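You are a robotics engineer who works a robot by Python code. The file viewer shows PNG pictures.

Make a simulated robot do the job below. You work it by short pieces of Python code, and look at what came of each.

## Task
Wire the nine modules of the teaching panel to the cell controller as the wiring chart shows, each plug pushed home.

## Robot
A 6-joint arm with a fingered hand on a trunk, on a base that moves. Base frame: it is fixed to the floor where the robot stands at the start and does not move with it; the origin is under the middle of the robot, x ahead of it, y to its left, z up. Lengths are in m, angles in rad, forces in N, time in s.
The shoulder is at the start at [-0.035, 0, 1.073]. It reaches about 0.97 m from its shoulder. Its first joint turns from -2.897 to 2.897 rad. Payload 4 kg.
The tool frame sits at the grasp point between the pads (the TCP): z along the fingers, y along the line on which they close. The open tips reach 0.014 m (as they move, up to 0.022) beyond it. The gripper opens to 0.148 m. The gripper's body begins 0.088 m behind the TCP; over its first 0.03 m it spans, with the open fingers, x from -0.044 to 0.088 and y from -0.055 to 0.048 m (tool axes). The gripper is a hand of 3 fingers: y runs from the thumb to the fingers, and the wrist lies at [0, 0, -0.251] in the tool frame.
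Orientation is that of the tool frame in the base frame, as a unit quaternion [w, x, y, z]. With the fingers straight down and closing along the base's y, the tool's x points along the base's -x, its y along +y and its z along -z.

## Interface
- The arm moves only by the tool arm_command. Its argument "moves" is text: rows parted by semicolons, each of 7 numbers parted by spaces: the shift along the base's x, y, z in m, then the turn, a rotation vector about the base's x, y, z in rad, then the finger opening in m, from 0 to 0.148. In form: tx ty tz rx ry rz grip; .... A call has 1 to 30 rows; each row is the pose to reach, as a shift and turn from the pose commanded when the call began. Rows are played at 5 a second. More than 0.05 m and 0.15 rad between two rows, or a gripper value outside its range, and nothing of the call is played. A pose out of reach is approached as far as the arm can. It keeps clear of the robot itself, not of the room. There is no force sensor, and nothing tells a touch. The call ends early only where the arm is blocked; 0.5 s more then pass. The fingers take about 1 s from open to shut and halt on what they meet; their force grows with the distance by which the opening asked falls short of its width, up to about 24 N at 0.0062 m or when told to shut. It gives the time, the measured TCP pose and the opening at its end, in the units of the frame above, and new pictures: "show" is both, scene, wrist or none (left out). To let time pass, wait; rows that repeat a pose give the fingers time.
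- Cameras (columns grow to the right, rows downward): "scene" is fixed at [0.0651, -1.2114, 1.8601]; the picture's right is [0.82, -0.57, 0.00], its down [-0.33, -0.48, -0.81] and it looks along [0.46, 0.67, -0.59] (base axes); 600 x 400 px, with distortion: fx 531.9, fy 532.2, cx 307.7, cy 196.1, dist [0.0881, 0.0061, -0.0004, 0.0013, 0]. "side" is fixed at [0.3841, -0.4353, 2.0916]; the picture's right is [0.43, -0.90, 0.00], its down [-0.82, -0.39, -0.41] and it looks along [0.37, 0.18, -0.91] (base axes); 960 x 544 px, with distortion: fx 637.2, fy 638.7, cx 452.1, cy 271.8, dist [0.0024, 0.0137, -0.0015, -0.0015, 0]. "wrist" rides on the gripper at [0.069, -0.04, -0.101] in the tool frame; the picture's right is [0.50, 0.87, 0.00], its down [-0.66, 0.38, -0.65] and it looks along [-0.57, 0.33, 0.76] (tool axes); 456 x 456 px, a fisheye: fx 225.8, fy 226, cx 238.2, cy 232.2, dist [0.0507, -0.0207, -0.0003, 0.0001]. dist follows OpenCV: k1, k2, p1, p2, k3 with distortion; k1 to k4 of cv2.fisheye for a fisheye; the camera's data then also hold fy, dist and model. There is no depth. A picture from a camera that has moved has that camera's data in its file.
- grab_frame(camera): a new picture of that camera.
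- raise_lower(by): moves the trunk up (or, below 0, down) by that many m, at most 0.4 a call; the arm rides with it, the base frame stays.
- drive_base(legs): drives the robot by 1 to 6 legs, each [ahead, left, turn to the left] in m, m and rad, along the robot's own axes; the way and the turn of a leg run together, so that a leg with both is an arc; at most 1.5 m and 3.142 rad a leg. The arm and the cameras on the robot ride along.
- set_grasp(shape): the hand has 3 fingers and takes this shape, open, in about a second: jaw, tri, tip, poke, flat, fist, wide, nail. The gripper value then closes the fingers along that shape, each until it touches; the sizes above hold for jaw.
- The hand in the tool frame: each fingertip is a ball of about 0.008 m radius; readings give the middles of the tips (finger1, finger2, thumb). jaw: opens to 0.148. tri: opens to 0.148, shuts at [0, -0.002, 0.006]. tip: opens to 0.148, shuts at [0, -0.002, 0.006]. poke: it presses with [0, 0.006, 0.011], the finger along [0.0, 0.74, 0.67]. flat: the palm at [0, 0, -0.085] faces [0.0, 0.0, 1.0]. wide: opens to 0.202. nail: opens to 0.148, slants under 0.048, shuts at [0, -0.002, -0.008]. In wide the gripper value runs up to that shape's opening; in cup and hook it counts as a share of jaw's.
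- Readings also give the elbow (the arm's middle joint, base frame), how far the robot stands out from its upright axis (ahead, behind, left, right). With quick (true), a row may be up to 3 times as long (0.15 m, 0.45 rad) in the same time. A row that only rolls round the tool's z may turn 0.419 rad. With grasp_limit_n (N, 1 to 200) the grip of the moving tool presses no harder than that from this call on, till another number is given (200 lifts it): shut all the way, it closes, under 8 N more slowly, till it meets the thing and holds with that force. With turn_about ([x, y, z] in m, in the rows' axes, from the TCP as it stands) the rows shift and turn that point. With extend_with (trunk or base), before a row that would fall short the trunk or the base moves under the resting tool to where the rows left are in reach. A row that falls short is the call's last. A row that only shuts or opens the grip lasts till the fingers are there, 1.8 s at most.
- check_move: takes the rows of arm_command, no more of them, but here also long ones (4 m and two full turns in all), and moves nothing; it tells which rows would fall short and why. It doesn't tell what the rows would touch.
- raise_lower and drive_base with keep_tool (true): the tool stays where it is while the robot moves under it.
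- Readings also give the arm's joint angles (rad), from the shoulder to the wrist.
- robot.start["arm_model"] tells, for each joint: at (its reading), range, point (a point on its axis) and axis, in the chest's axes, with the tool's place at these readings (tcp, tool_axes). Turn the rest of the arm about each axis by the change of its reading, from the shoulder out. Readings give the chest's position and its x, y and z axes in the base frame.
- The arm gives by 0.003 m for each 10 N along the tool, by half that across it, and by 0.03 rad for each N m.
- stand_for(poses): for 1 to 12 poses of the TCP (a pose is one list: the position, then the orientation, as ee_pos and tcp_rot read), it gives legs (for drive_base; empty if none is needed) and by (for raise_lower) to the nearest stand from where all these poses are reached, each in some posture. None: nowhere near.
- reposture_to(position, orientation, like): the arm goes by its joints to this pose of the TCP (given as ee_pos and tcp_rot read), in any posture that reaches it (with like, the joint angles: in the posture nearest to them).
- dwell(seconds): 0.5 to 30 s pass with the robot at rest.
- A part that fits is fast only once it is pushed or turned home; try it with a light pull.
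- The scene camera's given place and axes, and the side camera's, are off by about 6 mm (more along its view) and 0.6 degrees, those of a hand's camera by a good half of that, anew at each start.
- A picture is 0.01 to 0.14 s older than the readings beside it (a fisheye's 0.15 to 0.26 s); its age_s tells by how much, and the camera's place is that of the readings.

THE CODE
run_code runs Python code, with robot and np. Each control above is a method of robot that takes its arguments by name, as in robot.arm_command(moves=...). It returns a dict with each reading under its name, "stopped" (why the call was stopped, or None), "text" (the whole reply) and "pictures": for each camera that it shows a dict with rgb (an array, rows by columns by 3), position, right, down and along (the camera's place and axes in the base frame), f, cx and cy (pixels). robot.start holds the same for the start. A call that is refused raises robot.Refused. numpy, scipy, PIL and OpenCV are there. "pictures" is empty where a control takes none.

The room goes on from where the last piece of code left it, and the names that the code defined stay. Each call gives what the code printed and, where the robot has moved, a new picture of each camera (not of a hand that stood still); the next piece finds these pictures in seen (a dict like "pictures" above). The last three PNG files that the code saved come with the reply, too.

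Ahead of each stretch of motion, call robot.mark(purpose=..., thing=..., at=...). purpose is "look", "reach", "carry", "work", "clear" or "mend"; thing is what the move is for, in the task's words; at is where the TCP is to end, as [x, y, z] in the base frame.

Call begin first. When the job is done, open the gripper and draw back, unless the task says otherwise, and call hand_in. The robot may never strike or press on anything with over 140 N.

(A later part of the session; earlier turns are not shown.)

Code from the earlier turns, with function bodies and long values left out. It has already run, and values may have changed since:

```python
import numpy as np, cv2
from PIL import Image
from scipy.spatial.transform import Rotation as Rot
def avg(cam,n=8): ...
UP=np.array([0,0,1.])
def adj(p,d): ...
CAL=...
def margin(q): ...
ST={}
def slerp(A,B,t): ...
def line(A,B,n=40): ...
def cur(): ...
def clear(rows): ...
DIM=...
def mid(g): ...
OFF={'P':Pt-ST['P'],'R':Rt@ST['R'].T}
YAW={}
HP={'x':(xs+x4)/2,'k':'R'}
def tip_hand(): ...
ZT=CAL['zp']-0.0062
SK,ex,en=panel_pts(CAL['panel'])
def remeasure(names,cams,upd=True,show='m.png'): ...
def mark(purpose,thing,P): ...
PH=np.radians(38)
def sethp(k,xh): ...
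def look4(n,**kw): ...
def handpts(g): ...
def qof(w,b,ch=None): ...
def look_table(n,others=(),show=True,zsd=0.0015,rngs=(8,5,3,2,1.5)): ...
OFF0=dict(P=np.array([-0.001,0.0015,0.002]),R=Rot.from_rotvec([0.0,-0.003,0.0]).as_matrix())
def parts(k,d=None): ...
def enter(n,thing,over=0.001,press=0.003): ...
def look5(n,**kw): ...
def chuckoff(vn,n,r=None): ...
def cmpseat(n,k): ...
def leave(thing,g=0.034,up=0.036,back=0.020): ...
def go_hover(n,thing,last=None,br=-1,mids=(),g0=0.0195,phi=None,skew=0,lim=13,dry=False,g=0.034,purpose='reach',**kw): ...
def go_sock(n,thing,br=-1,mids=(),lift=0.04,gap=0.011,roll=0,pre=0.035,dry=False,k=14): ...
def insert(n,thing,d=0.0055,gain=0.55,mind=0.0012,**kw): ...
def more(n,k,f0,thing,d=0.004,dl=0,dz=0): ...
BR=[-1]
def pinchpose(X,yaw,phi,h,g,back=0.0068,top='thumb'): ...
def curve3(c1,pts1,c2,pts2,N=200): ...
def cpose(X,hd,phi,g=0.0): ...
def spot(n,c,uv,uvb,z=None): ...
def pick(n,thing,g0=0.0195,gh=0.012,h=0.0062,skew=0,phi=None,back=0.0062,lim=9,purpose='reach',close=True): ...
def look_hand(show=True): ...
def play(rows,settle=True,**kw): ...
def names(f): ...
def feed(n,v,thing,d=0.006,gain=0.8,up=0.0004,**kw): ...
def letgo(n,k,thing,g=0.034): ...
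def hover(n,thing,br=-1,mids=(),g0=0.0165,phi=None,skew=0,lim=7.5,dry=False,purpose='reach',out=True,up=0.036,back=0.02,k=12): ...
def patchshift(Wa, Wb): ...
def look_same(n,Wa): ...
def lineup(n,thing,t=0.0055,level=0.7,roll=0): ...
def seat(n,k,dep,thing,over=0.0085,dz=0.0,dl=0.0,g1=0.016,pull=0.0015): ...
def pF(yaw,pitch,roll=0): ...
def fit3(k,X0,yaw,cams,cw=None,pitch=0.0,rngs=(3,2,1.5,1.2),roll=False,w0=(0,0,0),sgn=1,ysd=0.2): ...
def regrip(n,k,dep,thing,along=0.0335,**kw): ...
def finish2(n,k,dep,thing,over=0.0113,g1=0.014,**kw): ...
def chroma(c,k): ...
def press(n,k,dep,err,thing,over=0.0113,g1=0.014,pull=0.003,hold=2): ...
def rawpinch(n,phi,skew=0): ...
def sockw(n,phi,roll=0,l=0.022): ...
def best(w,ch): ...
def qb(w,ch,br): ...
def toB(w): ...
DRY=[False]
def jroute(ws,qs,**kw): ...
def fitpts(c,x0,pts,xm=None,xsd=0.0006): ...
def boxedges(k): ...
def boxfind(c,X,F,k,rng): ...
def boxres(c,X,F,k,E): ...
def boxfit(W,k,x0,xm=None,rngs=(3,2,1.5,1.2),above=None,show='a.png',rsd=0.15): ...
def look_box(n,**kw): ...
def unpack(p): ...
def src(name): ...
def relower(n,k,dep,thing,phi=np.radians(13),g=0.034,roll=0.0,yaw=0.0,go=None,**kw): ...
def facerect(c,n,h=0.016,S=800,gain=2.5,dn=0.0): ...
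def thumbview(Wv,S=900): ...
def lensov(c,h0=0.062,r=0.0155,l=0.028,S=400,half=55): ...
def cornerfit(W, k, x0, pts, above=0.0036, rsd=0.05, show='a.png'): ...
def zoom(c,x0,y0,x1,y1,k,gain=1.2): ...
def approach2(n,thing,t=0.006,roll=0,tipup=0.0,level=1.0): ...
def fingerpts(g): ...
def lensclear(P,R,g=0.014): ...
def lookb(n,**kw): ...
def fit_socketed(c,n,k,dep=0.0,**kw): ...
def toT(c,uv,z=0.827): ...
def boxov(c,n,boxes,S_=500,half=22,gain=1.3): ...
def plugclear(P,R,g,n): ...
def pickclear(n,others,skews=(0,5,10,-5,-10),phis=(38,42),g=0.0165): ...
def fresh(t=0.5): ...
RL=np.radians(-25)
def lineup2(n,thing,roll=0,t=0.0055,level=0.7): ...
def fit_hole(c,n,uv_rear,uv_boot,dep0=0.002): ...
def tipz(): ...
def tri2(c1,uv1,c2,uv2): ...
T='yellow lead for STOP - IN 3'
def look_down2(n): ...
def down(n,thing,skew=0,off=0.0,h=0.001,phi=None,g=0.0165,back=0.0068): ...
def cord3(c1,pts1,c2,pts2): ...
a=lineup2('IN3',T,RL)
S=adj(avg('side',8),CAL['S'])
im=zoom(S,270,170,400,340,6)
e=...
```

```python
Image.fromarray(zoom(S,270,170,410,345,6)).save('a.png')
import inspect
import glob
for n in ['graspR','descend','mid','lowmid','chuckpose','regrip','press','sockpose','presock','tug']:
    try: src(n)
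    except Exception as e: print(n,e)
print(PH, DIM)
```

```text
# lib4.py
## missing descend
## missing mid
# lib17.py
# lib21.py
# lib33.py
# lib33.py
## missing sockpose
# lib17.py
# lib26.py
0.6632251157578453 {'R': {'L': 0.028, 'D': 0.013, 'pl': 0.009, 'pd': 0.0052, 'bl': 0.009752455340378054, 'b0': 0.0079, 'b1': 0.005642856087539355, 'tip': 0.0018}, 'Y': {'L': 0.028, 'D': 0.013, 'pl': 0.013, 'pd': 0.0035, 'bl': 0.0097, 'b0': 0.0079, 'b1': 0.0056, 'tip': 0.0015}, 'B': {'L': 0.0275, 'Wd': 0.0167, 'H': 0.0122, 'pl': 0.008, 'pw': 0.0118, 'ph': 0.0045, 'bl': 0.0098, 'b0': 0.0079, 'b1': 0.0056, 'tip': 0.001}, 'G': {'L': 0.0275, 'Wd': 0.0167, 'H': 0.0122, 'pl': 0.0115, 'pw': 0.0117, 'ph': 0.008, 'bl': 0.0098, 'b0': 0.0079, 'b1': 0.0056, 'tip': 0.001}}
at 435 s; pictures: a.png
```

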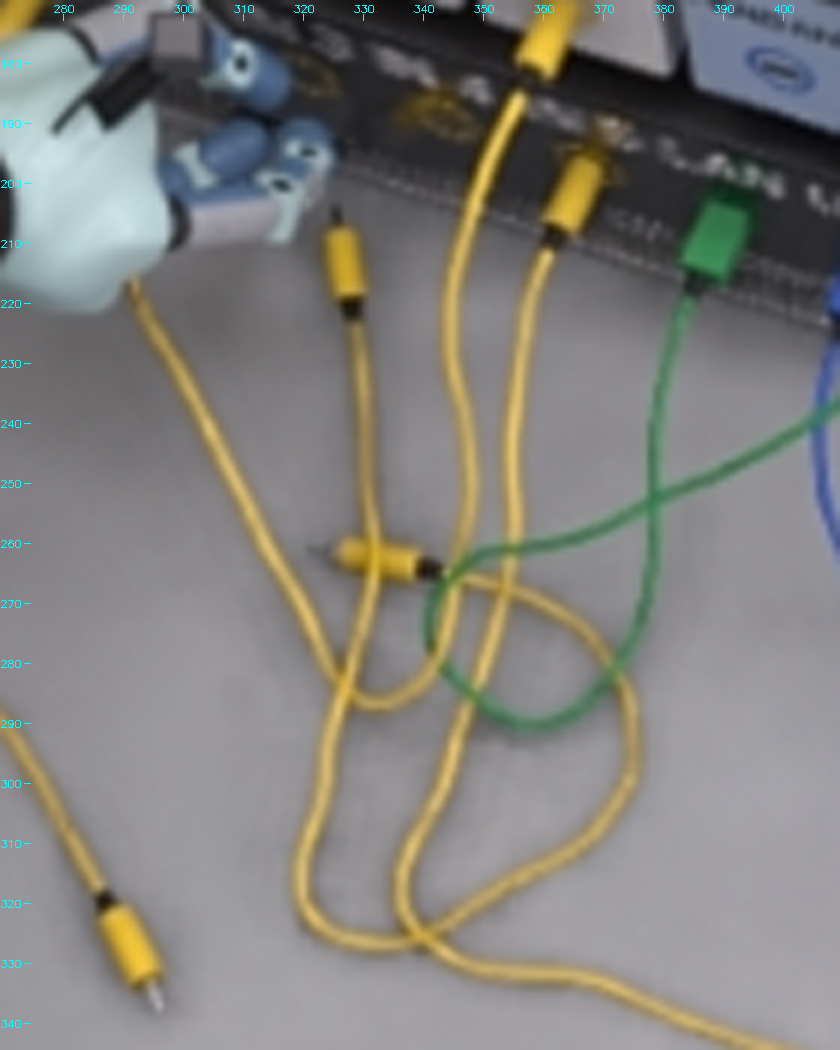

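```python
spot('Y3b',S,(326.6,213.5),(328,221)); spot('Y3a',S,(332,262.3),(341,264.5))
print(CAL['Y3b'],np.degrees(YAW['Y3b']),CAL['Y3a'],np.degrees(YAW['Y3a']))
r_=remeasure(['Y3b','Y3a','Y2a'],[S]); print(r_)
for n in ['Y3b','Y3a','Y2a']: print(n,np.round(CAL[n],4),round(np.degrees(YAW[n]),1), 'dist to face',round((SK['IN3']-CAL[n])@en,4))
print(SK['IN3'],SK['IN2'],SK['IN1'],ZT,ST['P'])
```

```text
Y3b [0.8951 0.1224 0.8271] yaw 37.9 moved mm [-2.  -1.8] deg -1.4 n [47] med 0.33
Y3a [0.7957 0.0494 0.8271] yaw 105.4 moved mm [-1.1 -3. ] deg 4.5 n [45] med 0.17
[0.8951 0.1224 0.8271] 37.85762830221982 [0.7957 0.0494 0.8271] 105.39862341325353
Y3b [0.8949 0.1222 0.8271] yaw 38.0 moved mm [-0.1 -0.2] deg 0.2 n [46] med 0.38
Y3a [0.7956 0.0496 0.8271] yaw 104.8 moved mm [-0.1  0.1] deg -0.6 n [47] med 0.15
Y2a [0.629  0.0536 0.8271] yaw -124.1 moved mm [-0.1  0. ] deg -0.9 n [59] med 0.24
None
Y3b [0.8949 0.1222 0.8271] 38.0 dist to face 0.0398
Y3a [0.7956 0.0496 0.8271] 104.8 dist to face 0.1459
Y2a [0.629  0.0536 0.8271] -124.1 dist to face 0.3112
[0.9326 0.1458 0.8943] [0.927  0.2013 0.8943] [0.9215 0.2569 0.8943] 0.8209397909364089 [0.9006 0.1469 0.9053]
at 435 s; pictures: m.png
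```

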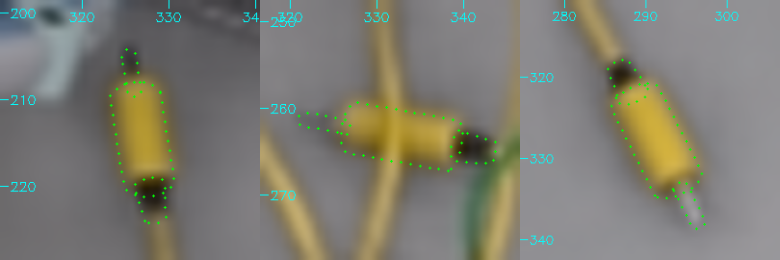

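```python
for n in ['cord3','jroute','clear','fingerpts','plugclear']:
    try: src(n)
    except Exception as e: print(n,e)
C=adj(avg('scene',8),CAL['C']) if 'C' in CAL else None
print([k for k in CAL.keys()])
if C is not None: Image.fromarray(zoom(C,235,115,345,235,7)).save('a.png')
```

```text
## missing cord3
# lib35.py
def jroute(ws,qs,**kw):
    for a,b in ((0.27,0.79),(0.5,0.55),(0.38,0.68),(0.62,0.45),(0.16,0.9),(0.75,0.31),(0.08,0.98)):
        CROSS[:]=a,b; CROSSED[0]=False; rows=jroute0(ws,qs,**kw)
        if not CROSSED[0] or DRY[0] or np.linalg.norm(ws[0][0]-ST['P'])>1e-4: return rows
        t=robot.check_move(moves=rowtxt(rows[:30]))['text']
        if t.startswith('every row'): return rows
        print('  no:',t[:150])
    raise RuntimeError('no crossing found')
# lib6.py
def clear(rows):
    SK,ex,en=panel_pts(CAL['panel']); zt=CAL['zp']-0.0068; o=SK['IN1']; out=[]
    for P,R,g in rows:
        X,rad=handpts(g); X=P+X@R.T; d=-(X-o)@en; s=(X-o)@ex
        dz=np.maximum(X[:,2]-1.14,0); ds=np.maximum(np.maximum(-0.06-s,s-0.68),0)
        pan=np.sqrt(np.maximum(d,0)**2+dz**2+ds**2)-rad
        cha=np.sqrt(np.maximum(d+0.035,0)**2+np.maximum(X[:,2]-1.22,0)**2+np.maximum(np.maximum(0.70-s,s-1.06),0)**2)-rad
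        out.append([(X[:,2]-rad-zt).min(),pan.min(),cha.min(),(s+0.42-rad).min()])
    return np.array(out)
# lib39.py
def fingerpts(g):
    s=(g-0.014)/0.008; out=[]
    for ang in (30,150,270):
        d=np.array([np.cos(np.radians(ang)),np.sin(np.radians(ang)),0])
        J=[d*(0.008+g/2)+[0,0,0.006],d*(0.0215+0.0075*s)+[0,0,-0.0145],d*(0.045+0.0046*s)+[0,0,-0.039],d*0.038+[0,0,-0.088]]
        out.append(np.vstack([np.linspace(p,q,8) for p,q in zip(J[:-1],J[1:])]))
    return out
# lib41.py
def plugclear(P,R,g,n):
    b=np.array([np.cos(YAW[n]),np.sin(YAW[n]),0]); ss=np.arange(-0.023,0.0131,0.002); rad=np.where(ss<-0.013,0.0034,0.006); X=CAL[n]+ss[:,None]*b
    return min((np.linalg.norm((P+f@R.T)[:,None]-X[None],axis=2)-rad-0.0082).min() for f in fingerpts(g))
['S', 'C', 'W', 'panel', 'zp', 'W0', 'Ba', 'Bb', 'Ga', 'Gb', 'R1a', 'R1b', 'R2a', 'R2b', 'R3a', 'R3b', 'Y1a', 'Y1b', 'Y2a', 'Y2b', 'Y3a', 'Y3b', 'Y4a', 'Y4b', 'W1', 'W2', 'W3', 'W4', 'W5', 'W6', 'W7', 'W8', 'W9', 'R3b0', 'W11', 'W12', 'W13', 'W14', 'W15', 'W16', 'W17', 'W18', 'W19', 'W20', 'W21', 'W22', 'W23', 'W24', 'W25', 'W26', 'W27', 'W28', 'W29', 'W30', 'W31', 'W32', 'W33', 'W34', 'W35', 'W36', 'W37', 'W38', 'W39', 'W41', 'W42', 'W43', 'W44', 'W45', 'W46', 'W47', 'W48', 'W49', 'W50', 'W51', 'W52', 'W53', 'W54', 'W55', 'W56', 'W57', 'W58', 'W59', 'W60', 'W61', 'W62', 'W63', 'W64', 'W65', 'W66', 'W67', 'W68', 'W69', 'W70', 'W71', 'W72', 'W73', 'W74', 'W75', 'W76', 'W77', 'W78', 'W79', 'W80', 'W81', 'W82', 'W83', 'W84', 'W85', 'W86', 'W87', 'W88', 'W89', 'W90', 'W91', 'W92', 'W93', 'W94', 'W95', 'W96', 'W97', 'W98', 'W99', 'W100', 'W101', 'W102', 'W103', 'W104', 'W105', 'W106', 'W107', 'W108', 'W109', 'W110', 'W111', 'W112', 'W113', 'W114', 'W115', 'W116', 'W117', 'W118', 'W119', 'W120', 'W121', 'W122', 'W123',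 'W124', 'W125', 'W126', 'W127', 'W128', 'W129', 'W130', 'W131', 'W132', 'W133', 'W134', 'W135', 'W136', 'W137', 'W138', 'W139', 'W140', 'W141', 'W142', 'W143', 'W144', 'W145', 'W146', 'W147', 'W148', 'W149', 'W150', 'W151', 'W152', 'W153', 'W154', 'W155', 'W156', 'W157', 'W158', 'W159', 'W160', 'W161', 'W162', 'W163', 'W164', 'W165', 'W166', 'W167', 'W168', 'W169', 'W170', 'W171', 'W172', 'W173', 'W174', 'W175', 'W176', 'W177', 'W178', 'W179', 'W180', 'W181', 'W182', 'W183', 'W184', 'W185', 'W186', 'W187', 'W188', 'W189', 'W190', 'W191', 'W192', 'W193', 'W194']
at 435 s; pictures: a.png
```

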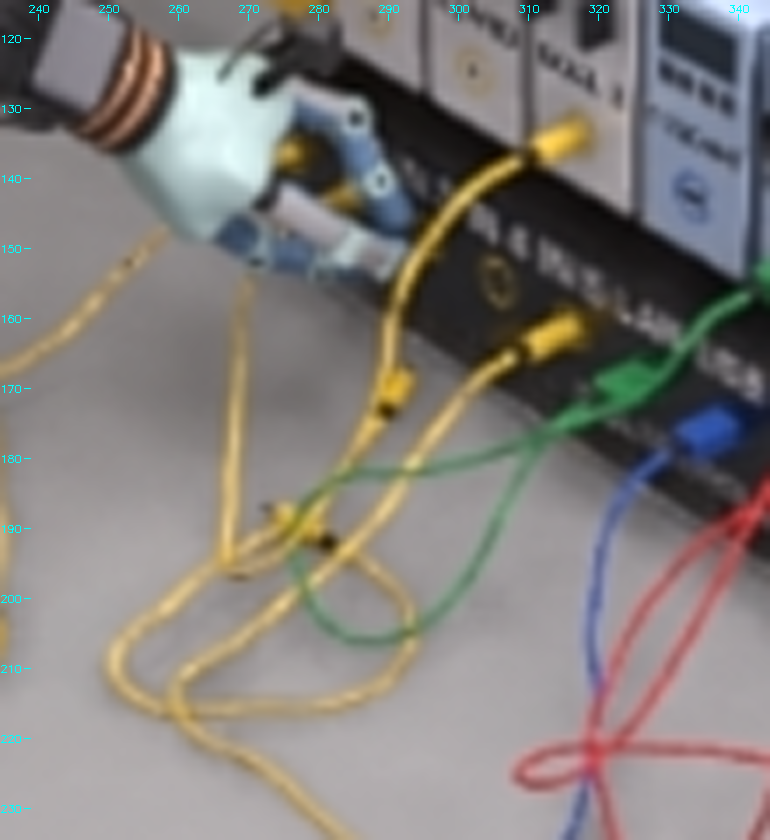

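```python
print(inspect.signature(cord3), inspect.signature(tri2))
import re
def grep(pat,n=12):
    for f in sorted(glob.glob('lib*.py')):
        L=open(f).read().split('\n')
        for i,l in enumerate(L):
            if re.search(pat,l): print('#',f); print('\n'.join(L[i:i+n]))
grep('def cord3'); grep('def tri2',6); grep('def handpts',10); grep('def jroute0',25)
```

```text
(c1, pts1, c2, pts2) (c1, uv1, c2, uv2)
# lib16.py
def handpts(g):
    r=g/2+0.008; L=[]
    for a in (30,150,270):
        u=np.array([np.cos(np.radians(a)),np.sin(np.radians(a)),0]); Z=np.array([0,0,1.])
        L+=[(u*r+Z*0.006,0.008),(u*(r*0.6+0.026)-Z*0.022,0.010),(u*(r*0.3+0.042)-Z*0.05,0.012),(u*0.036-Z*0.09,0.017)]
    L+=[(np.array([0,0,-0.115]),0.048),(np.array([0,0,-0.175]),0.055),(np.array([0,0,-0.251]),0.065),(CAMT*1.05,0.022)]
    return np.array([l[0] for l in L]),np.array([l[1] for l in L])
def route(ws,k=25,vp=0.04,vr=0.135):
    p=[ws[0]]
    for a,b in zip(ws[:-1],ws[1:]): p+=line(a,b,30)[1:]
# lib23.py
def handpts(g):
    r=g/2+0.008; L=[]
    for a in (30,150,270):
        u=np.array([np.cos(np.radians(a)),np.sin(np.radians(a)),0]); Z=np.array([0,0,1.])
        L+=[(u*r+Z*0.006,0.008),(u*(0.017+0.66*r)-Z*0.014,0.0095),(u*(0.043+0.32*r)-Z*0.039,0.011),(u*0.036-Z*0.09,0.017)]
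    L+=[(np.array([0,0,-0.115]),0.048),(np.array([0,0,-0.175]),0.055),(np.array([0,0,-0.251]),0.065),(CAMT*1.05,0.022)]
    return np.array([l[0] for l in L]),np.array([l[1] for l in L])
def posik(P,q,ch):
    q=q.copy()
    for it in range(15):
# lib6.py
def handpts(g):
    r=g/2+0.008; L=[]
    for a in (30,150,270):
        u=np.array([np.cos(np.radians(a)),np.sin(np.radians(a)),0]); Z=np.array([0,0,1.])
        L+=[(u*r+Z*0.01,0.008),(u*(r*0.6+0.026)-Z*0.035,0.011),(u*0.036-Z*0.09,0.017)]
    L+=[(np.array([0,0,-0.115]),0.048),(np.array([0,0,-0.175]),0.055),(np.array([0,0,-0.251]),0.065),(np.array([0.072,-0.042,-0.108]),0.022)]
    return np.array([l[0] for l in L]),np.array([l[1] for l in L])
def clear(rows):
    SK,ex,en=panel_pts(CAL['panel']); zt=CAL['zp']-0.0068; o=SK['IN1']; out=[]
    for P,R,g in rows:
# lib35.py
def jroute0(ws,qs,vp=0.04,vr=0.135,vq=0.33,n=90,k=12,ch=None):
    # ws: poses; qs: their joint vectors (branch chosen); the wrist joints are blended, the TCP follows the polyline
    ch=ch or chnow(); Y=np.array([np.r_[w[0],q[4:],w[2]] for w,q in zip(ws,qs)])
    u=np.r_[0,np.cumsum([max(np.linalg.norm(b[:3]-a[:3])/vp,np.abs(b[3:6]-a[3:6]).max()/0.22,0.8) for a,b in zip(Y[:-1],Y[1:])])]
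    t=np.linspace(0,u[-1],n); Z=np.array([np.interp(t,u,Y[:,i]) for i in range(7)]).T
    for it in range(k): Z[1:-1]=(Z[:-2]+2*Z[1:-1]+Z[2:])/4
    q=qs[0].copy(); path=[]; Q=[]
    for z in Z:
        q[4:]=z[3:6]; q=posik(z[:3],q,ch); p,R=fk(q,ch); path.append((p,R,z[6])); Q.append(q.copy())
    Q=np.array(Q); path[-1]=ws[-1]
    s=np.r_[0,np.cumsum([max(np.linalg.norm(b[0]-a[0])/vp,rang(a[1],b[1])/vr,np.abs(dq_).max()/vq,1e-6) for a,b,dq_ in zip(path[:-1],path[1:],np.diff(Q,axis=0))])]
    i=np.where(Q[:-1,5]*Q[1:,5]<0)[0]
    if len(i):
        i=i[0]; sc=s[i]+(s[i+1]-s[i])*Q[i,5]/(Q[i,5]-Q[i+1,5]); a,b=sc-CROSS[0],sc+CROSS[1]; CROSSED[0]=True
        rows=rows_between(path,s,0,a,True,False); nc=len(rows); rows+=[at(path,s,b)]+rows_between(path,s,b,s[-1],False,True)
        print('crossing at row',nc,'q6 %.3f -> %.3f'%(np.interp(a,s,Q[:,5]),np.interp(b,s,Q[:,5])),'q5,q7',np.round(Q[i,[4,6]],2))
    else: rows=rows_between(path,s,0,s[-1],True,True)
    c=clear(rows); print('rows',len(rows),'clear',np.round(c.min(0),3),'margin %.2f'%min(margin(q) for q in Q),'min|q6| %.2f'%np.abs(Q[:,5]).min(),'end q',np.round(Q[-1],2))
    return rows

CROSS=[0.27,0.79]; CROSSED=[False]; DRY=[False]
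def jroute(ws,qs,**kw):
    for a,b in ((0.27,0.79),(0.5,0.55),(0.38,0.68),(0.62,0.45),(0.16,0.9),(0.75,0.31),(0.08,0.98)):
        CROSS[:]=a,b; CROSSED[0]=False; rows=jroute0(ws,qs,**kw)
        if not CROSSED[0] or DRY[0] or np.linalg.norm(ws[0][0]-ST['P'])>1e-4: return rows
at 435 s; pictures: none, as the robot has not moved
```

```python
def t2(a,b):
    r=tri2(S,a,C,b); return r
o=cord3(S,[(356.5,185),(351,196),(347,207),(344.5,220),(346,235),(348,250),(346,268),(343,280),(338,285.5),(332,287)],C,[(310,136.5),(303,141),(297,147),(292.5,154),(290,162),(289.5,168),(285,179),(279,188),(274,194),(269,196)])
print(o)
o2=cord3(S,[(361,211),(357,225),(355,245),(354,265),(349,285),(342,302),(337,315)],C,[(307,165.5),(301,170),(295,179),(290,187),(283,195),(273,203),(261,211),(259,214)])
print(o2)
o3=cord3(S,[(292,217),(300,233),(310,254),(320,273),(326,283)],C,[(269.5,155),(268.5,170),(267.5,185),(267,194)])
print(o3)
X,rad=handpts(0.0165); print('now cam',np.round(ST['P']+ST['R']@X[-1],3))
for sk_ in (0,-8,-15):
    BR[0]=-1
    H=pinchpose(CAL['Y3b'],YAW['Y3b']+np.radians(sk_),PH,0.002,0.0165,back=0.0068)
    q=qof(H,-1); print(sk_,np.round(q,2),round(margin(q),2),'cam',np.round(H[0]+H[1]@X[-1],3),'body',np.round(H[0]+H[1]@X[-4],3),np.round(H[0]+H[1]@X[-3],3),np.round(clear([H]),3))
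```

```text
[[ 0.907  0.024  1.005  0.1  ]
 [ 0.884  0.025  0.997  0.   ]
 [ 0.863  0.025  0.985  0.1  ]
 [ 0.843  0.022  0.968  0.1  ]
 [ 0.825  0.013  0.941  0.   ]
 [ 0.807  0.003  0.913  0.   ]
 [ 0.78  -0.002  0.883  0.1  ]
 [ 0.758 -0.004  0.867  0.1  ]
 [ 0.747  0.004  0.854  0.1  ]
 [ 0.741  0.017  0.843  0.6  ]]
[[ 0.907  0.031  0.894  1.1  ]
 [ 0.875  0.023  0.892  0.1  ]
 [ 0.839  0.011  0.871  0.1  ]
 [ 0.802 -0.004  0.856  0.1  ]
 [ 0.761 -0.013  0.843  0.1  ]
 [ 0.724 -0.015  0.832  0.2  ]
 [ 0.695 -0.018  0.827  0.1  ]]
[[0.834 0.161 0.885 0.1  ]
 [0.813 0.133 0.87  0.1  ]
 [0.788 0.1   0.842 0.1  ]
 [0.763 0.063 0.828 0.1  ]
 [0.745 0.035 0.839 0.3  ]]
now cam [0.862 0.119 1.032]
0 [ 0.2   0.85  0.    1.48 -1.49 -0.67 -2.27] 0.74 cam [0.889 0.027 0.931] body [0.818 0.064 0.903] [0.781 0.035 0.94 ] [[-0.006  0.025  0.458  0.531]]
-8 [ 0.16  0.81  0.    1.57 -1.26 -0.58 -2.38] 0.62 cam [0.876 0.029 0.931] body [0.811 0.075 0.903] [0.77  0.052 0.94 ] [[-0.006  0.024  0.466  0.522]]
-15 [ 0.13  0.78  0.    1.63 -1.02 -0.51 -2.51] 0.49 cam [0.864 0.032 0.931] body [0.806 0.086 0.903] [0.762 0.067 0.94 ] [[-0.006  0.024  0.473  0.514]]
at 435 s; pictures: none, as the robot has not moved
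```

```python
def dense(o,n=8):
    o=np.asarray(o)[:,:3]; return np.vstack([np.linspace(a,b,n,endpoint=False) for a,b in zip(o[:-1],o[1:])]+[o[-1:]])
cB,c5,c2=dense(o),dense(o2),dense(o3)
def cordclear(rows,cords):
    out=[]
    for P,R,g in rows:
        X,rad=handpts(g); X=P+X@R.T; row=[]
        for c in cords:
            d=(np.linalg.norm(X[:,None]-c[None],axis=2)-rad[:,None]-0.002).min(1); row+=[d[-1],d[:-1].min()]
        out.append(row)
    return np.round(np.array(out)*1e3).astype(int)
def rolled(H,yaw,roll,g):
    a=np.array([np.cos(yaw),np.sin(yaw),0]); Q=Rot.from_rotvec(a*roll).as_matrix(); m=H[0]+H[1]@mid(g); R=Q@H[1]; return (m-R@mid(g),R,g)
DRY[0]=True; OFF['P']=np.array([0.001,0.001,0.004]); OFF['R']=np.eye(3); BR[0]=1
for sk_,ro in ((-8,0),(-8,-12),(-15,-15),(-8,-18)):
    yw=YAW['Y3b']+np.radians(sk_)
    H=rolled(pinchpose(CAL['Y3b'],yw,PH,0.030,0.0165,back=0.033),yw,np.radians(ro),0.0165)
    A=cur(); M=(A[0]-en*0.022-UP*0.008,slerp(A[1],H[1],0.15),0.0165)
    ws=[A,M,H]; qs=[qof(A,-1),qof(M,-1),qof(H,1)]; print(sk_,ro,np.round(qs,2))
    rows=jroute(ws,qs,k=8); print(cordclear(rows,[cB,c5,c2]).T); print(np.round(clear(rows)[:,:2].T*1e3))
    D=pinchpose(CAL['Y3b'],YAW['Y3b']+np.radians(-8),PH,0.002,0.0165,back=0.0068); L=line(H,D,5); print(cordclear(L,[cB,c5,c2]).T); print(np.round(clear(L)[:,:2].T*1e3))
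DRY[0]=False
```

```text
-8 0 [[-0.15  0.64  0.    1.61  1.27 -0.33  1.54]
 [-0.11  0.6   0.    1.72  0.84 -0.26  1.96]
 [ 0.2   0.72  0.    1.67  1.87  0.6   0.75]]
crossing at row 4 q6 -0.053 -> 0.152 q5,q7 [1.14 1.6 ]
rows 9 clear [0.019 0.015 0.46  0.401] margin 0.85 min|q6| 0.00 end q [0.2  0.72 0.   1.67 1.87 0.6  0.75]
[[ 77  72  60  43  16  -4 -13  -9  -8]
 [ 81  78  74  66  47  32  18  12   9]
 [143 138 128 113  90  71  55  47  44]
 [ 81  78  72  61  45  33  25  23  22]
 [129 126 124 125 128 129 128 128 128]
 [ 12   7   4   2  -1  -3  -7  -8  -9]]
[[62. 58. 52. 46. 38. 31. 25. 21. 19.]
 [15. 23. 31. 34. 38. 42. 46. 48. 49.]]
[[ -8  -1   8  17  26]
 [  9  10  12  10   6]
 [ 44  35  27  19  11]
 [ 22  23  20  19  20]
 [128 123 119 115 112]
 [ -9  -4   5   8   0]]
[[19. 12.  5. -2. -9.]
 [49. 43. 37. 31. 25.]]
-8 -12 [[-0.15  0.64  0.    1.61  1.27 -0.33  1.54]
 [-0.12  0.6   0.    1.73  0.85 -0.3   1.94]
 [ 0.15  0.69  0.    1.76  2.21  0.54  0.28]]
crossing at row 4 q6 -0.045 -> 0.131 q5,q7 [1.33 1.36]
rows 9 clear [0.016 0.015 0.483 0.4  ] margin 0.65 min|q6| 0.00 end q [0.15 0.69 0.   1.76 2.21 0.54 0.28]
[[ 78  73  61  45  22   6  -5 -10 -12]
 [ 80  78  72  64  47  36  29  26  26]
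 [143 139 127 113  93  79  67  62  61]
 [ 81  79  70  59  44  35  27  24  23]
 [128 124 123 124 125 125 122 120 118]
 [ 11   5   2   1  -3  -6  -9 -10  -7]]
[[61. 56. 49. 43. 36. 29. 23. 18. 16.]
 [15. 26. 33. 36. 40. 43. 47. 50. 51.]]
[[-12  -9   1  13  26]
 [ 26  22  20  15   6]
 [ 61  48  35  23  11]
 [ 23  27  26  22  20]
 [118 115 113 112 112]
 [ -7   0   8   5   0]]
[[16.  9.  3. -3. -9.]
 [51. 45. 38. 32. 25.]]
-15 -15 [[-0.15  0.64  0.    1.61  1.27 -0.33  1.54]
 [-0.13  0.61  0.    1.73  0.9  -0.32  1.9 ]
 [ 0.09  0.67  0.    1.82  2.61  0.49 -0.02]]
crossing at row 4 q6 -0.038 -> 0.110 q5,q7 [1.56 1.16]
rows 9 clear [0.015 0.017 0.497 0.4  ] margin 0.25 min|q6| 0.00 end q [ 0.09  0.67  0.    1.82  2.61  0.49 -0.02]
[[ 78  72  58  41  22  10   4   3   6]
 [ 80  77  72  64  51  44  40  40  40]
 [143 136 125 110  92  80  72  70  71]
 [ 81  78  69  59  48  40  35  33  32]
 [128 122 123 123 123 120 116 111 109]
 [ 11   5   2   1  -1  -4  -4  -2   1]]
[[61. 53. 47. 42. 35. 29. 22. 17. 15.]
 [17. 30. 34. 37. 40. 44. 48. 50. 52.]]
[[  6  -3  -1  11  26]
 [ 40  37  30  21   6]
 [ 71  56  40  25  11]
 [ 32  32  35  26  20]
 [109 108 108 109 112]
 [  1   5  10   3   0]]
[[15.  9.  3. -3. -9.]
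 [52. 45. 38. 32. 25.]]
-8 -18 [[-0.15  0.64  0.    1.61  1.27 -0.33  1.54]
 [-0.12  0.61  0.    1.73  0.85 -0.31  1.92]
 [ 0.13  0.69  0.    1.79  2.42  0.54  0.03]]
crossing at row 4 q6 -0.040 -> 0.116 q5,q7 [1.41 1.25]
rows 9 clear [0.014 0.016 0.495 0.4  ] margin 0.45 min|q6| 0.00 end q [0.13 0.69 0.   1.79 2.42 0.54 0.03]
[[ 78  74  61  45  26  12   3   1   1]
 [ 80  78  72  63  49  38  32  31  30]
 [144 139 127 114  97  83  73  70  69]
 [ 81  78  69  58  45  36  29  26  25]
 [128 123 123 123 124 123 119 115 113]
 [ 11   5   2   0  -3  -7 -10  -6  -4]]
[[61. 55. 48. 42. 35. 29. 22. 17. 14.]
 [16. 28. 33. 36. 40. 44. 48. 50. 52.]]
[[  1  -5   0  12  26]
 [ 30  29  24  18   6]
 [ 69  55  40  25  11]
 [ 25  27  29  23  20]
 [113 111 110 110 112]
 [ -4   3  10   4   0]]
[[14.  8.  2. -4. -9.]
 [52. 45. 39. 32. 25.]]
at 435 s; pictures: none, as the robot has not moved
```

```python
OFF['P']=np.array([0.001,0.001,0.004]); OFF['R']=np.eye(3); BR[0]=1
yw=YAW['Y3b']+np.radians(-14)
H=rolled(pinchpose(CAL['Y3b'],yw,PH,0.029,0.0165,back=0.032),yw,np.radians(-14),0.0165)
A=cur(); M=(A[0]-en*0.022-UP*0.008,slerp(A[1],H[1],0.15),0.0165)
ws=[A,M,H]; qs=[qof(A,-1),qof(M,-1),qof(H,1)]
rows=jroute(ws,qs,k=8)
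mark('mend',T+' (plug slipped; reach for it again)',H[0]); play(rows,grasp_limit_n=7.5); fresh(); look_table('Y3b')
```

```text
crossing at row 4 q6 -0.039 -> 0.114 q5,q7 [1.51 1.21]
rows 9 clear [0.014 0.016 0.495 0.4  ] margin 0.33 min|q6| 0.00 end q [0.1  0.68 0.   1.8  2.53 0.5  0.05]
t 437.0 err [ 1.1 -0.6 -0.4] [ 3. -2.  5.] gap 0.0157 tips [[14.1, 8.0, 5.5], [-14.0, 8.5, 5.9], [-1.0, -15.6, 6.2]] q [0.1, 0.68, 0.0, 1.8, 2.52, 0.5, 0.07]
W195 sd [0.5 0.5 0.4 4.1 2.5 2.9] {'IN2': 14, 'IN3': 48, 'IN4': 48, 'IN5*': 88, 'IN2*': 76} med 0.31
true-cmd mm [-0.7 -2.5  0.4] mrad [4.1 0.6 7.5]
W195 Y3b shift [ 1.4  0.6 -0.8] yaw 39.1 (was 38.0) sd [0.4 0.4 0.6 8. ] med 0.23 86
at 438 s; pictures: scene, wrist, side, a.png
```

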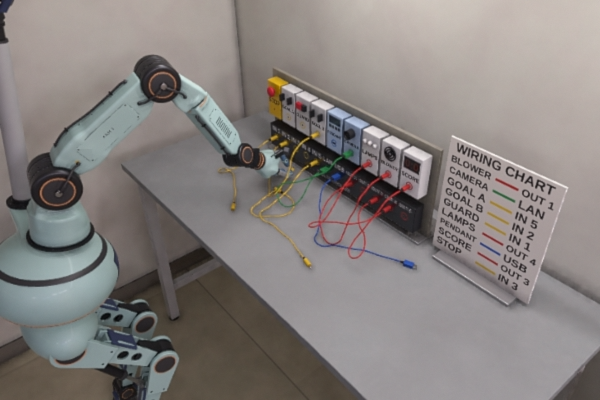

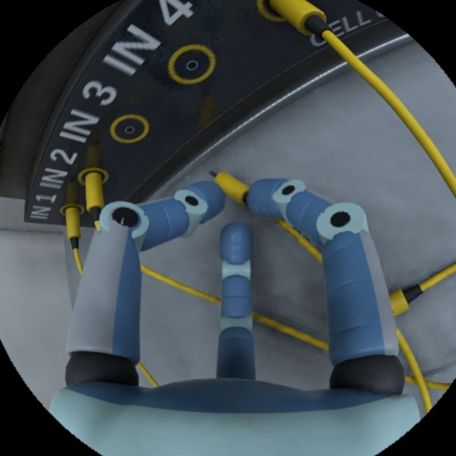

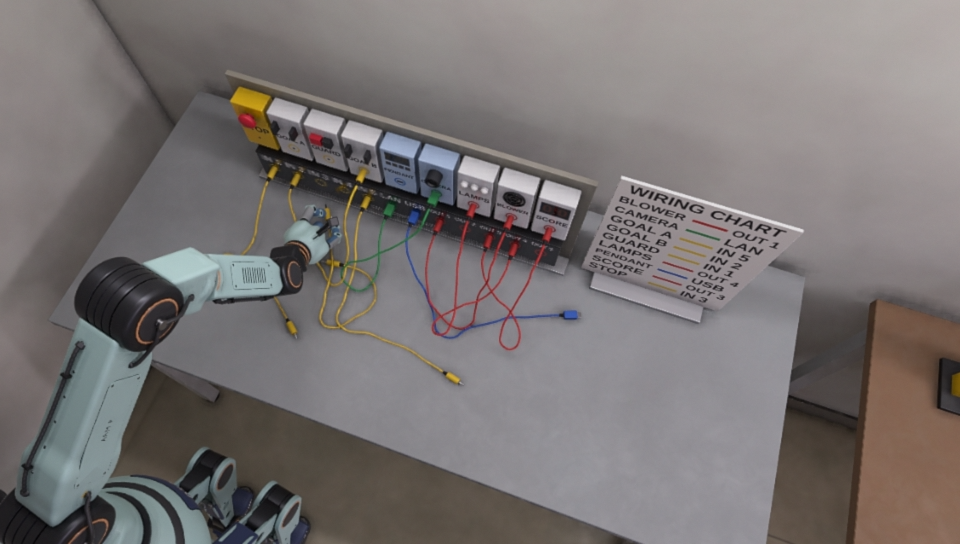

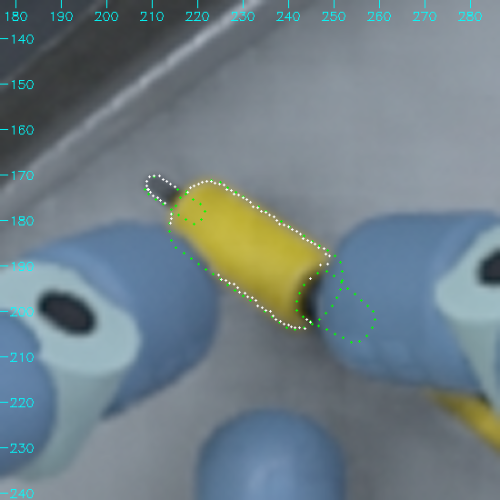

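```python
n='Y3b'; yw=YAW[n]+np.radians(-3)
D1=pinchpose(CAL[n],yw,PH,0.014,0.0165,back=0.013); D2=pinchpose(CAL[n],yw,PH,0.007,0.0165,back=0.008); D3=pinchpose(CAL[n],yw,PH,0.001,0.0165,back=0.0072)
rows=line(cur(),D1,4)[1:]+[D2,D3]
print(cordclear(rows,[cB,c5,c2]).T)
mark('mend',T+' (pick it up again)',D3[0]); play(rows); fresh(); x,d,ne=look_down2(n)
```

```text
[[ -7   3  21  29  34]
 [ 29  17  -1  -5  -7]
 [ 52  38  26  19  13]
 [ 30  26  14  15  15]
 [113 117 123 120 117]
 [  1   5  10  10   6]]
t 439.2 err [-1.3 -1.5  5.1] [ 2. -1.  4.] gap 0.0168 tips [[13.9, 4.0, 5.3], [-14.3, 3.9, 4.8], [-1.0, -15.6, 6.2]] q [0.19, 0.84, 0.0, 1.5, 1.69, 0.64, 0.86]
[-1.5  1.9 15.3] [38.1  0.5  0.1] n 94 tips mid rel. plug: along -10.0 left -2.1 above 3.3
tip z [0.8285, 0.828, 0.8444] cmd z 0.8309
at 440 s; pictures: scene, wrist, side, d.png
```

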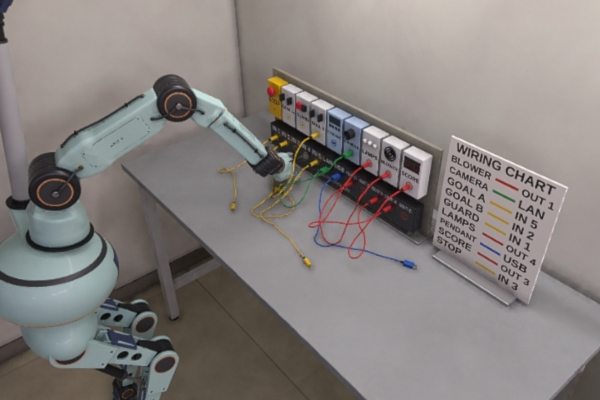

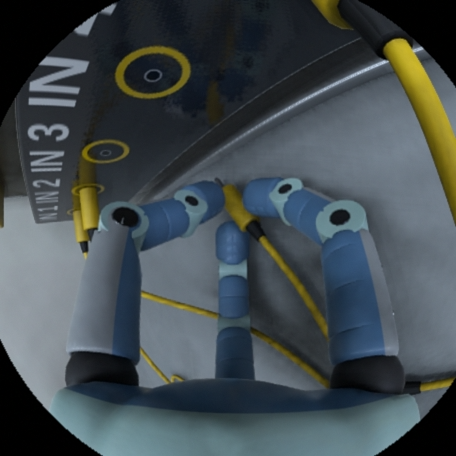

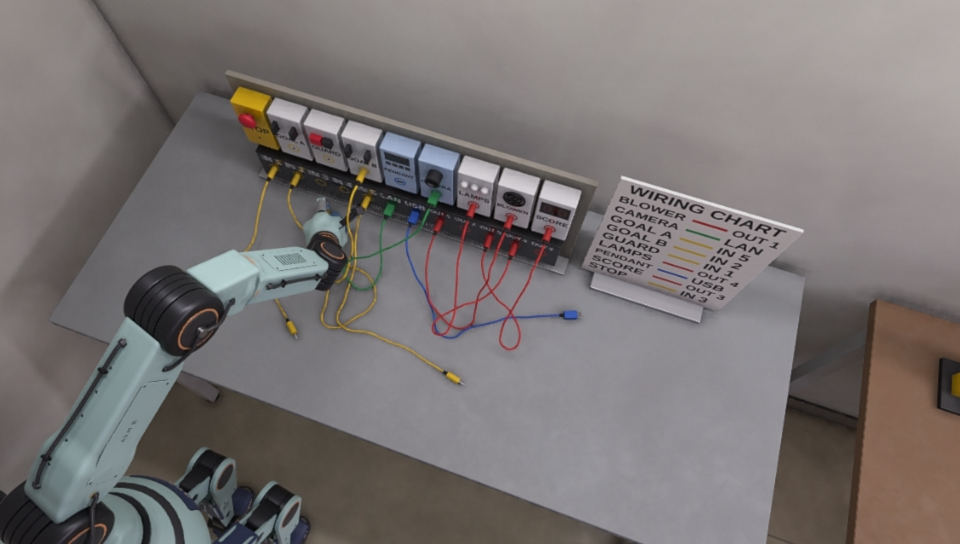

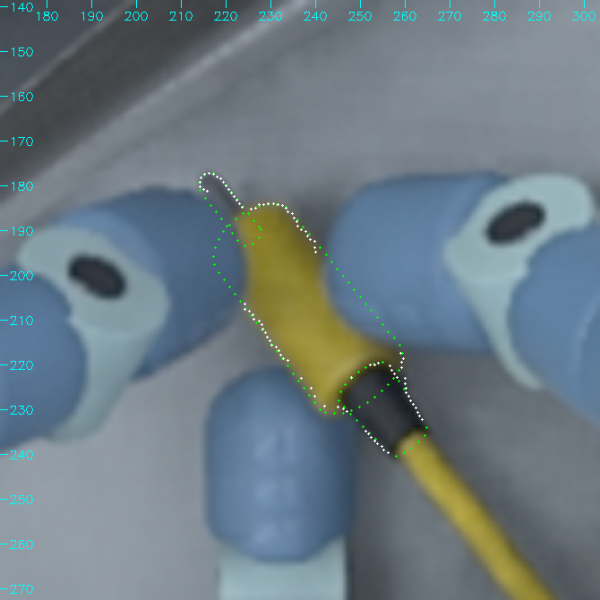

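```python
a=np.array([np.cos(YAW[n]),np.sin(YAW[n]),0])
mark('mend',T+' (pick it up again)',ST['P'])
play([(ST['P']-UP*0.0008+a*0.001,ST['R'].copy(),0.0105)],grasp_limit_n=7.5); fresh(); x,d,ne=look_down2(n)
```

```text
t 440.3 err [-2.4 -1.3  1.7] [2. 2. 2.] gap 0.0156 tips [[11.9, 2.0, 3.7], [-12.7, 2.0, 3.7], [-0.4, -11.0, 4.8]] q [0.19, 0.84, 0.0, 1.49, 1.69, 0.64, 0.86]
[-0.4 -0.9 12.5] [38.2  0.6 -0.1] n 72 tips mid rel. plug: along -8.7 left 0.1 above 3.2
tip z [0.828, 0.8281, 0.8376] cmd z 0.8301
at 441 s; pictures: scene, wrist, side, d.png
```

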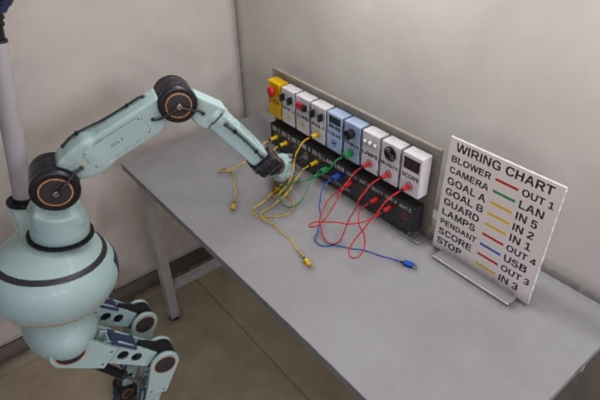

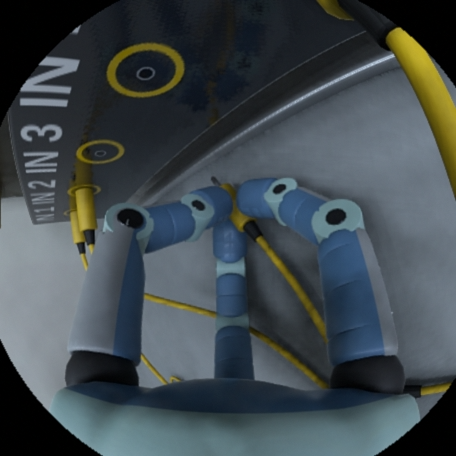

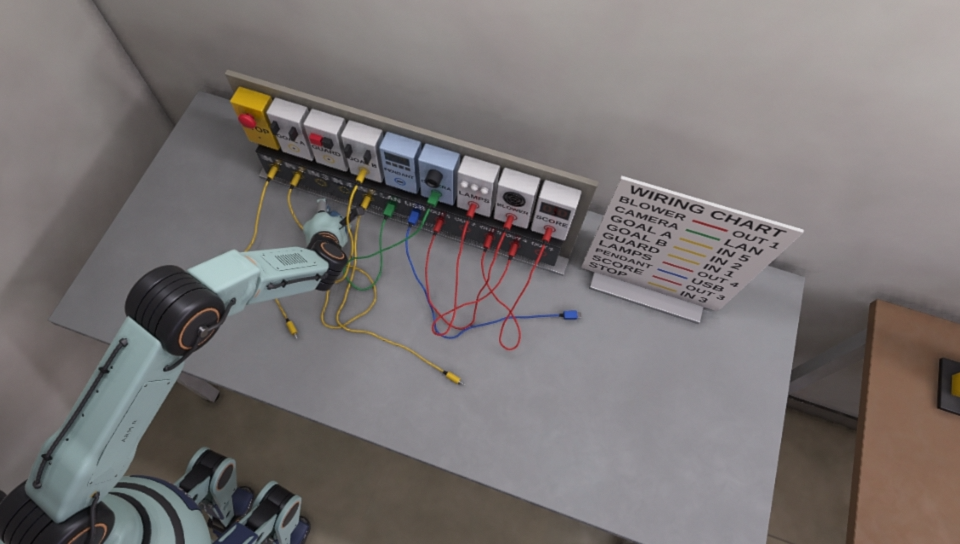

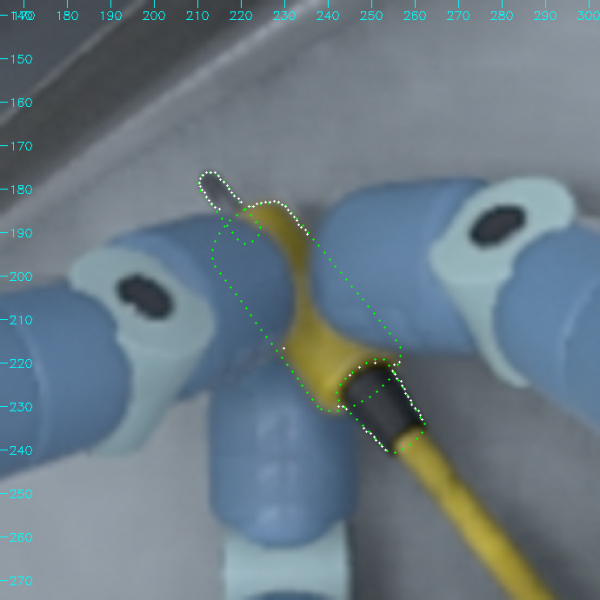

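```python
x2=np.array(x); x2[:3]=[0,0.0005,0.0125]; sethp('Y',x2); print(HP['x'],OFF0)
DRY[0]=True; o_=dict(OFF)
rows=go_sock('IN3',T,br=-1,mids=[],lift=0.022,gap=0.011,roll=RL,pre=0.012,dry=True,k=8); print(cordclear(rows,[cB,c5,c2]).T)
tp,F=tip_hand(); print([round((SK['IN3']-(P+OFF['P']+R@tp))@en*1e3) for P,R,g in rows],[round((P+OFF['P']+R@tp)[2]*1e3) for P,R,g in rows])
DRY[0]=False
```

```text
[ 0.      0.0005  0.0125  0.6674  0.0104 -0.0015] {'P': array([-0.0005,  0.0015,  0.0018]), 'R': array([[ 1.   , -0.   , -0.003],
       [ 0.   ,  1.   , -0.   ],
       [ 0.003,  0.   ,  1.   ]])}
crossing at row 5 q6 0.051 -> -0.154 q5,q7 [1.15 1.58]
rows 9 clear [0.007 0.023 0.463 0.397] margin 0.78 min|q6| 0.00 end q [-0.15  0.64  0.    1.75  0.76 -0.48  2.1 ]
elev [38, 42, 47, 50, 50, 46, 40, 35, 34]
[[ 0.19  0.85  0.    1.49  1.7   0.64  0.85]
 [ 0.19  0.8   0.    1.51  1.66  0.64  0.9 ]
 [-0.15  0.62  0.    1.8   0.73 -0.5   2.14]
 [-0.15  0.64  0.    1.75  0.76 -0.48  2.1 ]]
[[ 24  12   8  15  30  50  68  78  77]
 [ -3  10  27  42  57  72  76  78  80]
 [ 26  44  60  78  96 116 132 140 139]
 [ 16  27  36  41  51  64  76  82  79]
 [124 127 126 124 122 120 120 120 119]
 [ 14   4  -4 -10  -9  -3   2   5   5]]
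[11, 13, 15, 16, 18, 20, 22, 22, 11] [838, 848, 851, 856, 862, 873, 884, 893, 894]
at 441 s; pictures: none, as the robot has not moved
```

```python
go_sock('IN3',T,br=-1,mids=[],lift=0.022,gap=0.011,roll=RL,pre=0.008,k=8); fresh(); e=look4('IN3'); print(e)
```

```text
crossing at row 5 q6 0.051 -> -0.153 q5,q7 [1.15 1.58]
rows 9 clear [0.007 0.023 0.463 0.397] margin 0.79 min|q6| 0.00 end q [-0.15  0.64  0.    1.75  0.76 -0.48  2.1 ]
elev [38, 42, 47, 50, 50, 46, 40, 35, 34]
t 443.6 err [ 0.8  0.5 -0.6] [-2. -3.  3.] gap 0.0143 tips [[12.0, 2.8, 4.2], [-11.3, 3.2, 3.3], [0.0, -7.6, 3.4]] q [-0.14, 0.64, 0.0, 1.75, 0.75, -0.48, 2.11]
true-cmd mm [-0.5 -1.3  0.6] mrad [-0.8 -3.1  3.6]
centre [ 0.2  0.8 13.1] pitch/yaw/roll [37.9  0.6 -0.1] sd [0.4 0.3 0.7 1.1 0.7 0.1] pinch [0.2 4.3 8.6] tip [ -0.1 -15.8  34.4] n [18, 0, 32] med 0.12
tip: gap 10.94 right 3.17 up -1.80 mm | axis right -0.0 up -0.3 roll -25.0 deg
tips mid rel. plug: along -8.8 left -0.1 above 4.0
[ 0.0109  0.0032 -0.0018]
at 444 s; pictures: scene, wrist, side, a.png
```

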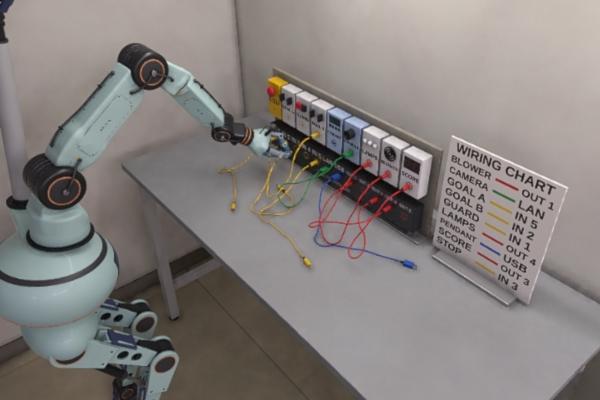

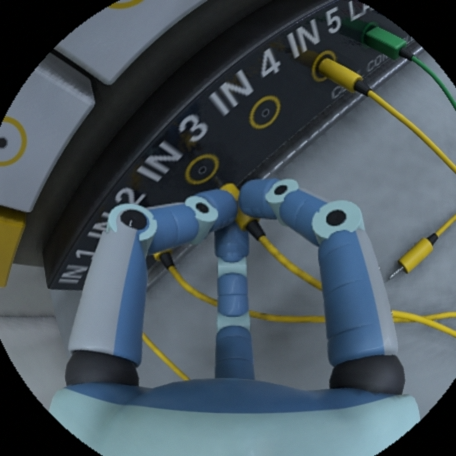

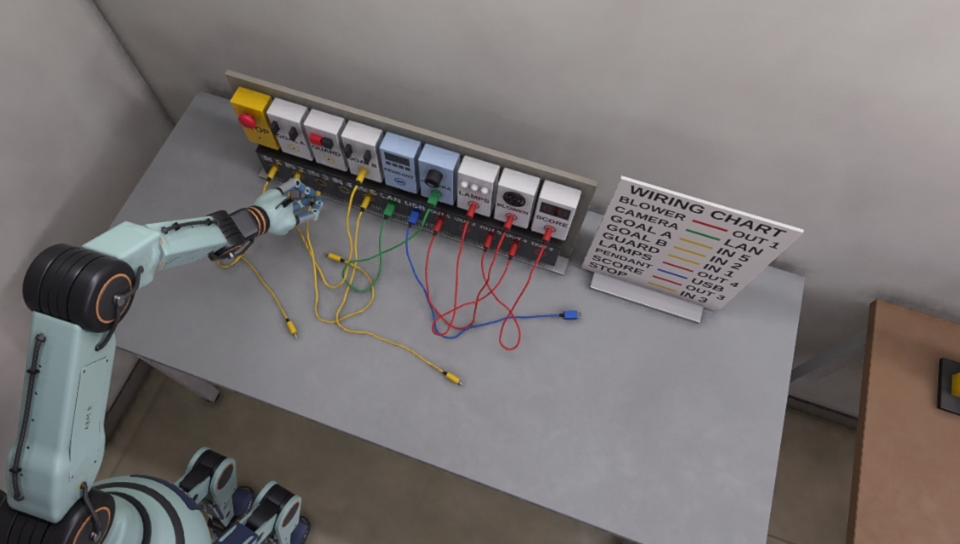

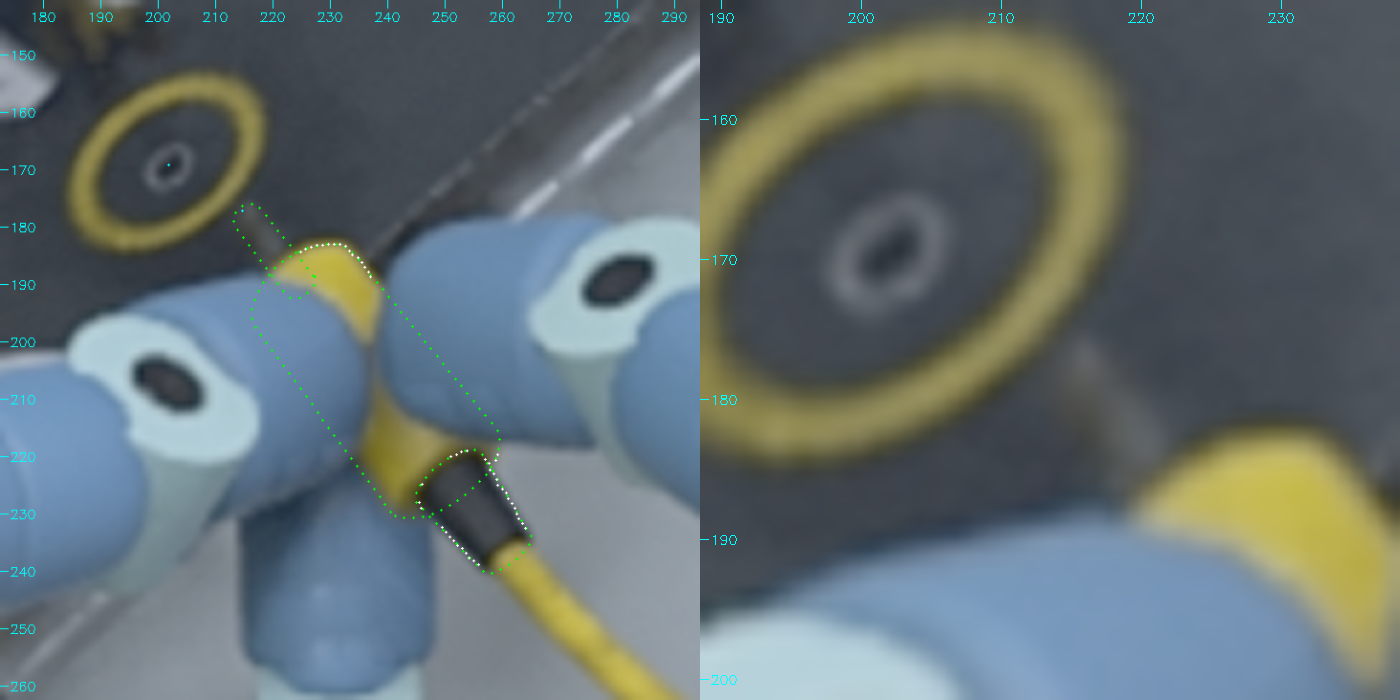

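```python
a=lineup2('IN3',T,RL); print(a)
if a<0.002:
    enter('IN3',T,over=0.0005,press=0.0035); e,v=look5('IN3')
```

```text
t 444.8 err [-0.1 -0.7 -0.2] [-2.  3.  5.] gap 0.0143 tips [[12.0, 2.8, 4.2], [-11.3, 3.2, 3.3], [0.0, -7.6, 3.4]] q [-0.15, 0.64, 0.0, 1.72, 0.79, -0.46, 2.06]
true-cmd mm [-1.3 -2.5 -0.3] mrad [-1.1  1.9  5.3]
plug shift px (np.float64(0.0), np.float64(-0.2), 0.991)
tip: gap 4.38 right 1.68 up 3.21 mm | axis right -0.1 up -0.4 roll -25.0 deg
along ray 5.4 across [-0.9 -1.1 -1. ]
0.0017167034622682785
along ray 5.4 across [-0.9 -1.1 -1. ]
t 446.3 err [-2.  -2.1  0.6] [-2.  3.  5.] gap 0.0142 tips [[12.0, 4.7, 3.1], [-11.1, 4.1, 4.1], [-0.8, -6.9, 1.7]] q [-0.15, 0.66, 0.0, 1.69, 0.81, -0.45, 2.04]
true-cmd mm [-2.6 -2.8 -0.2] mrad [-1.9  4.2  4.4]
centre [ 0.2  0.8 12.8] pitch/yaw/roll [40.6 -0.4 -0.1] sd [0.4 0.3 0.7 1.2 0.8 0.1] pinch [0.2 4.6 8.5] tip [  0.4 -16.7  33.3] n [16, 0, 37] med 0.15
tip: gap -2.15 right 0.06 up 1.38 mm | axis right -0.3 up 2.4 roll -25.0 deg
tips mid rel. plug: along -9.3 left -0.3 above 3.3
IN3 depth 3.17 (sd 0.52) shoulder gap 9.83 | axis right 0.2 up 4.3 | off 0.07 0.02 | n 56 med 0.13
load 1.3
at 446 s; pictures: scene, wrist, side, b.png, a.png
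```

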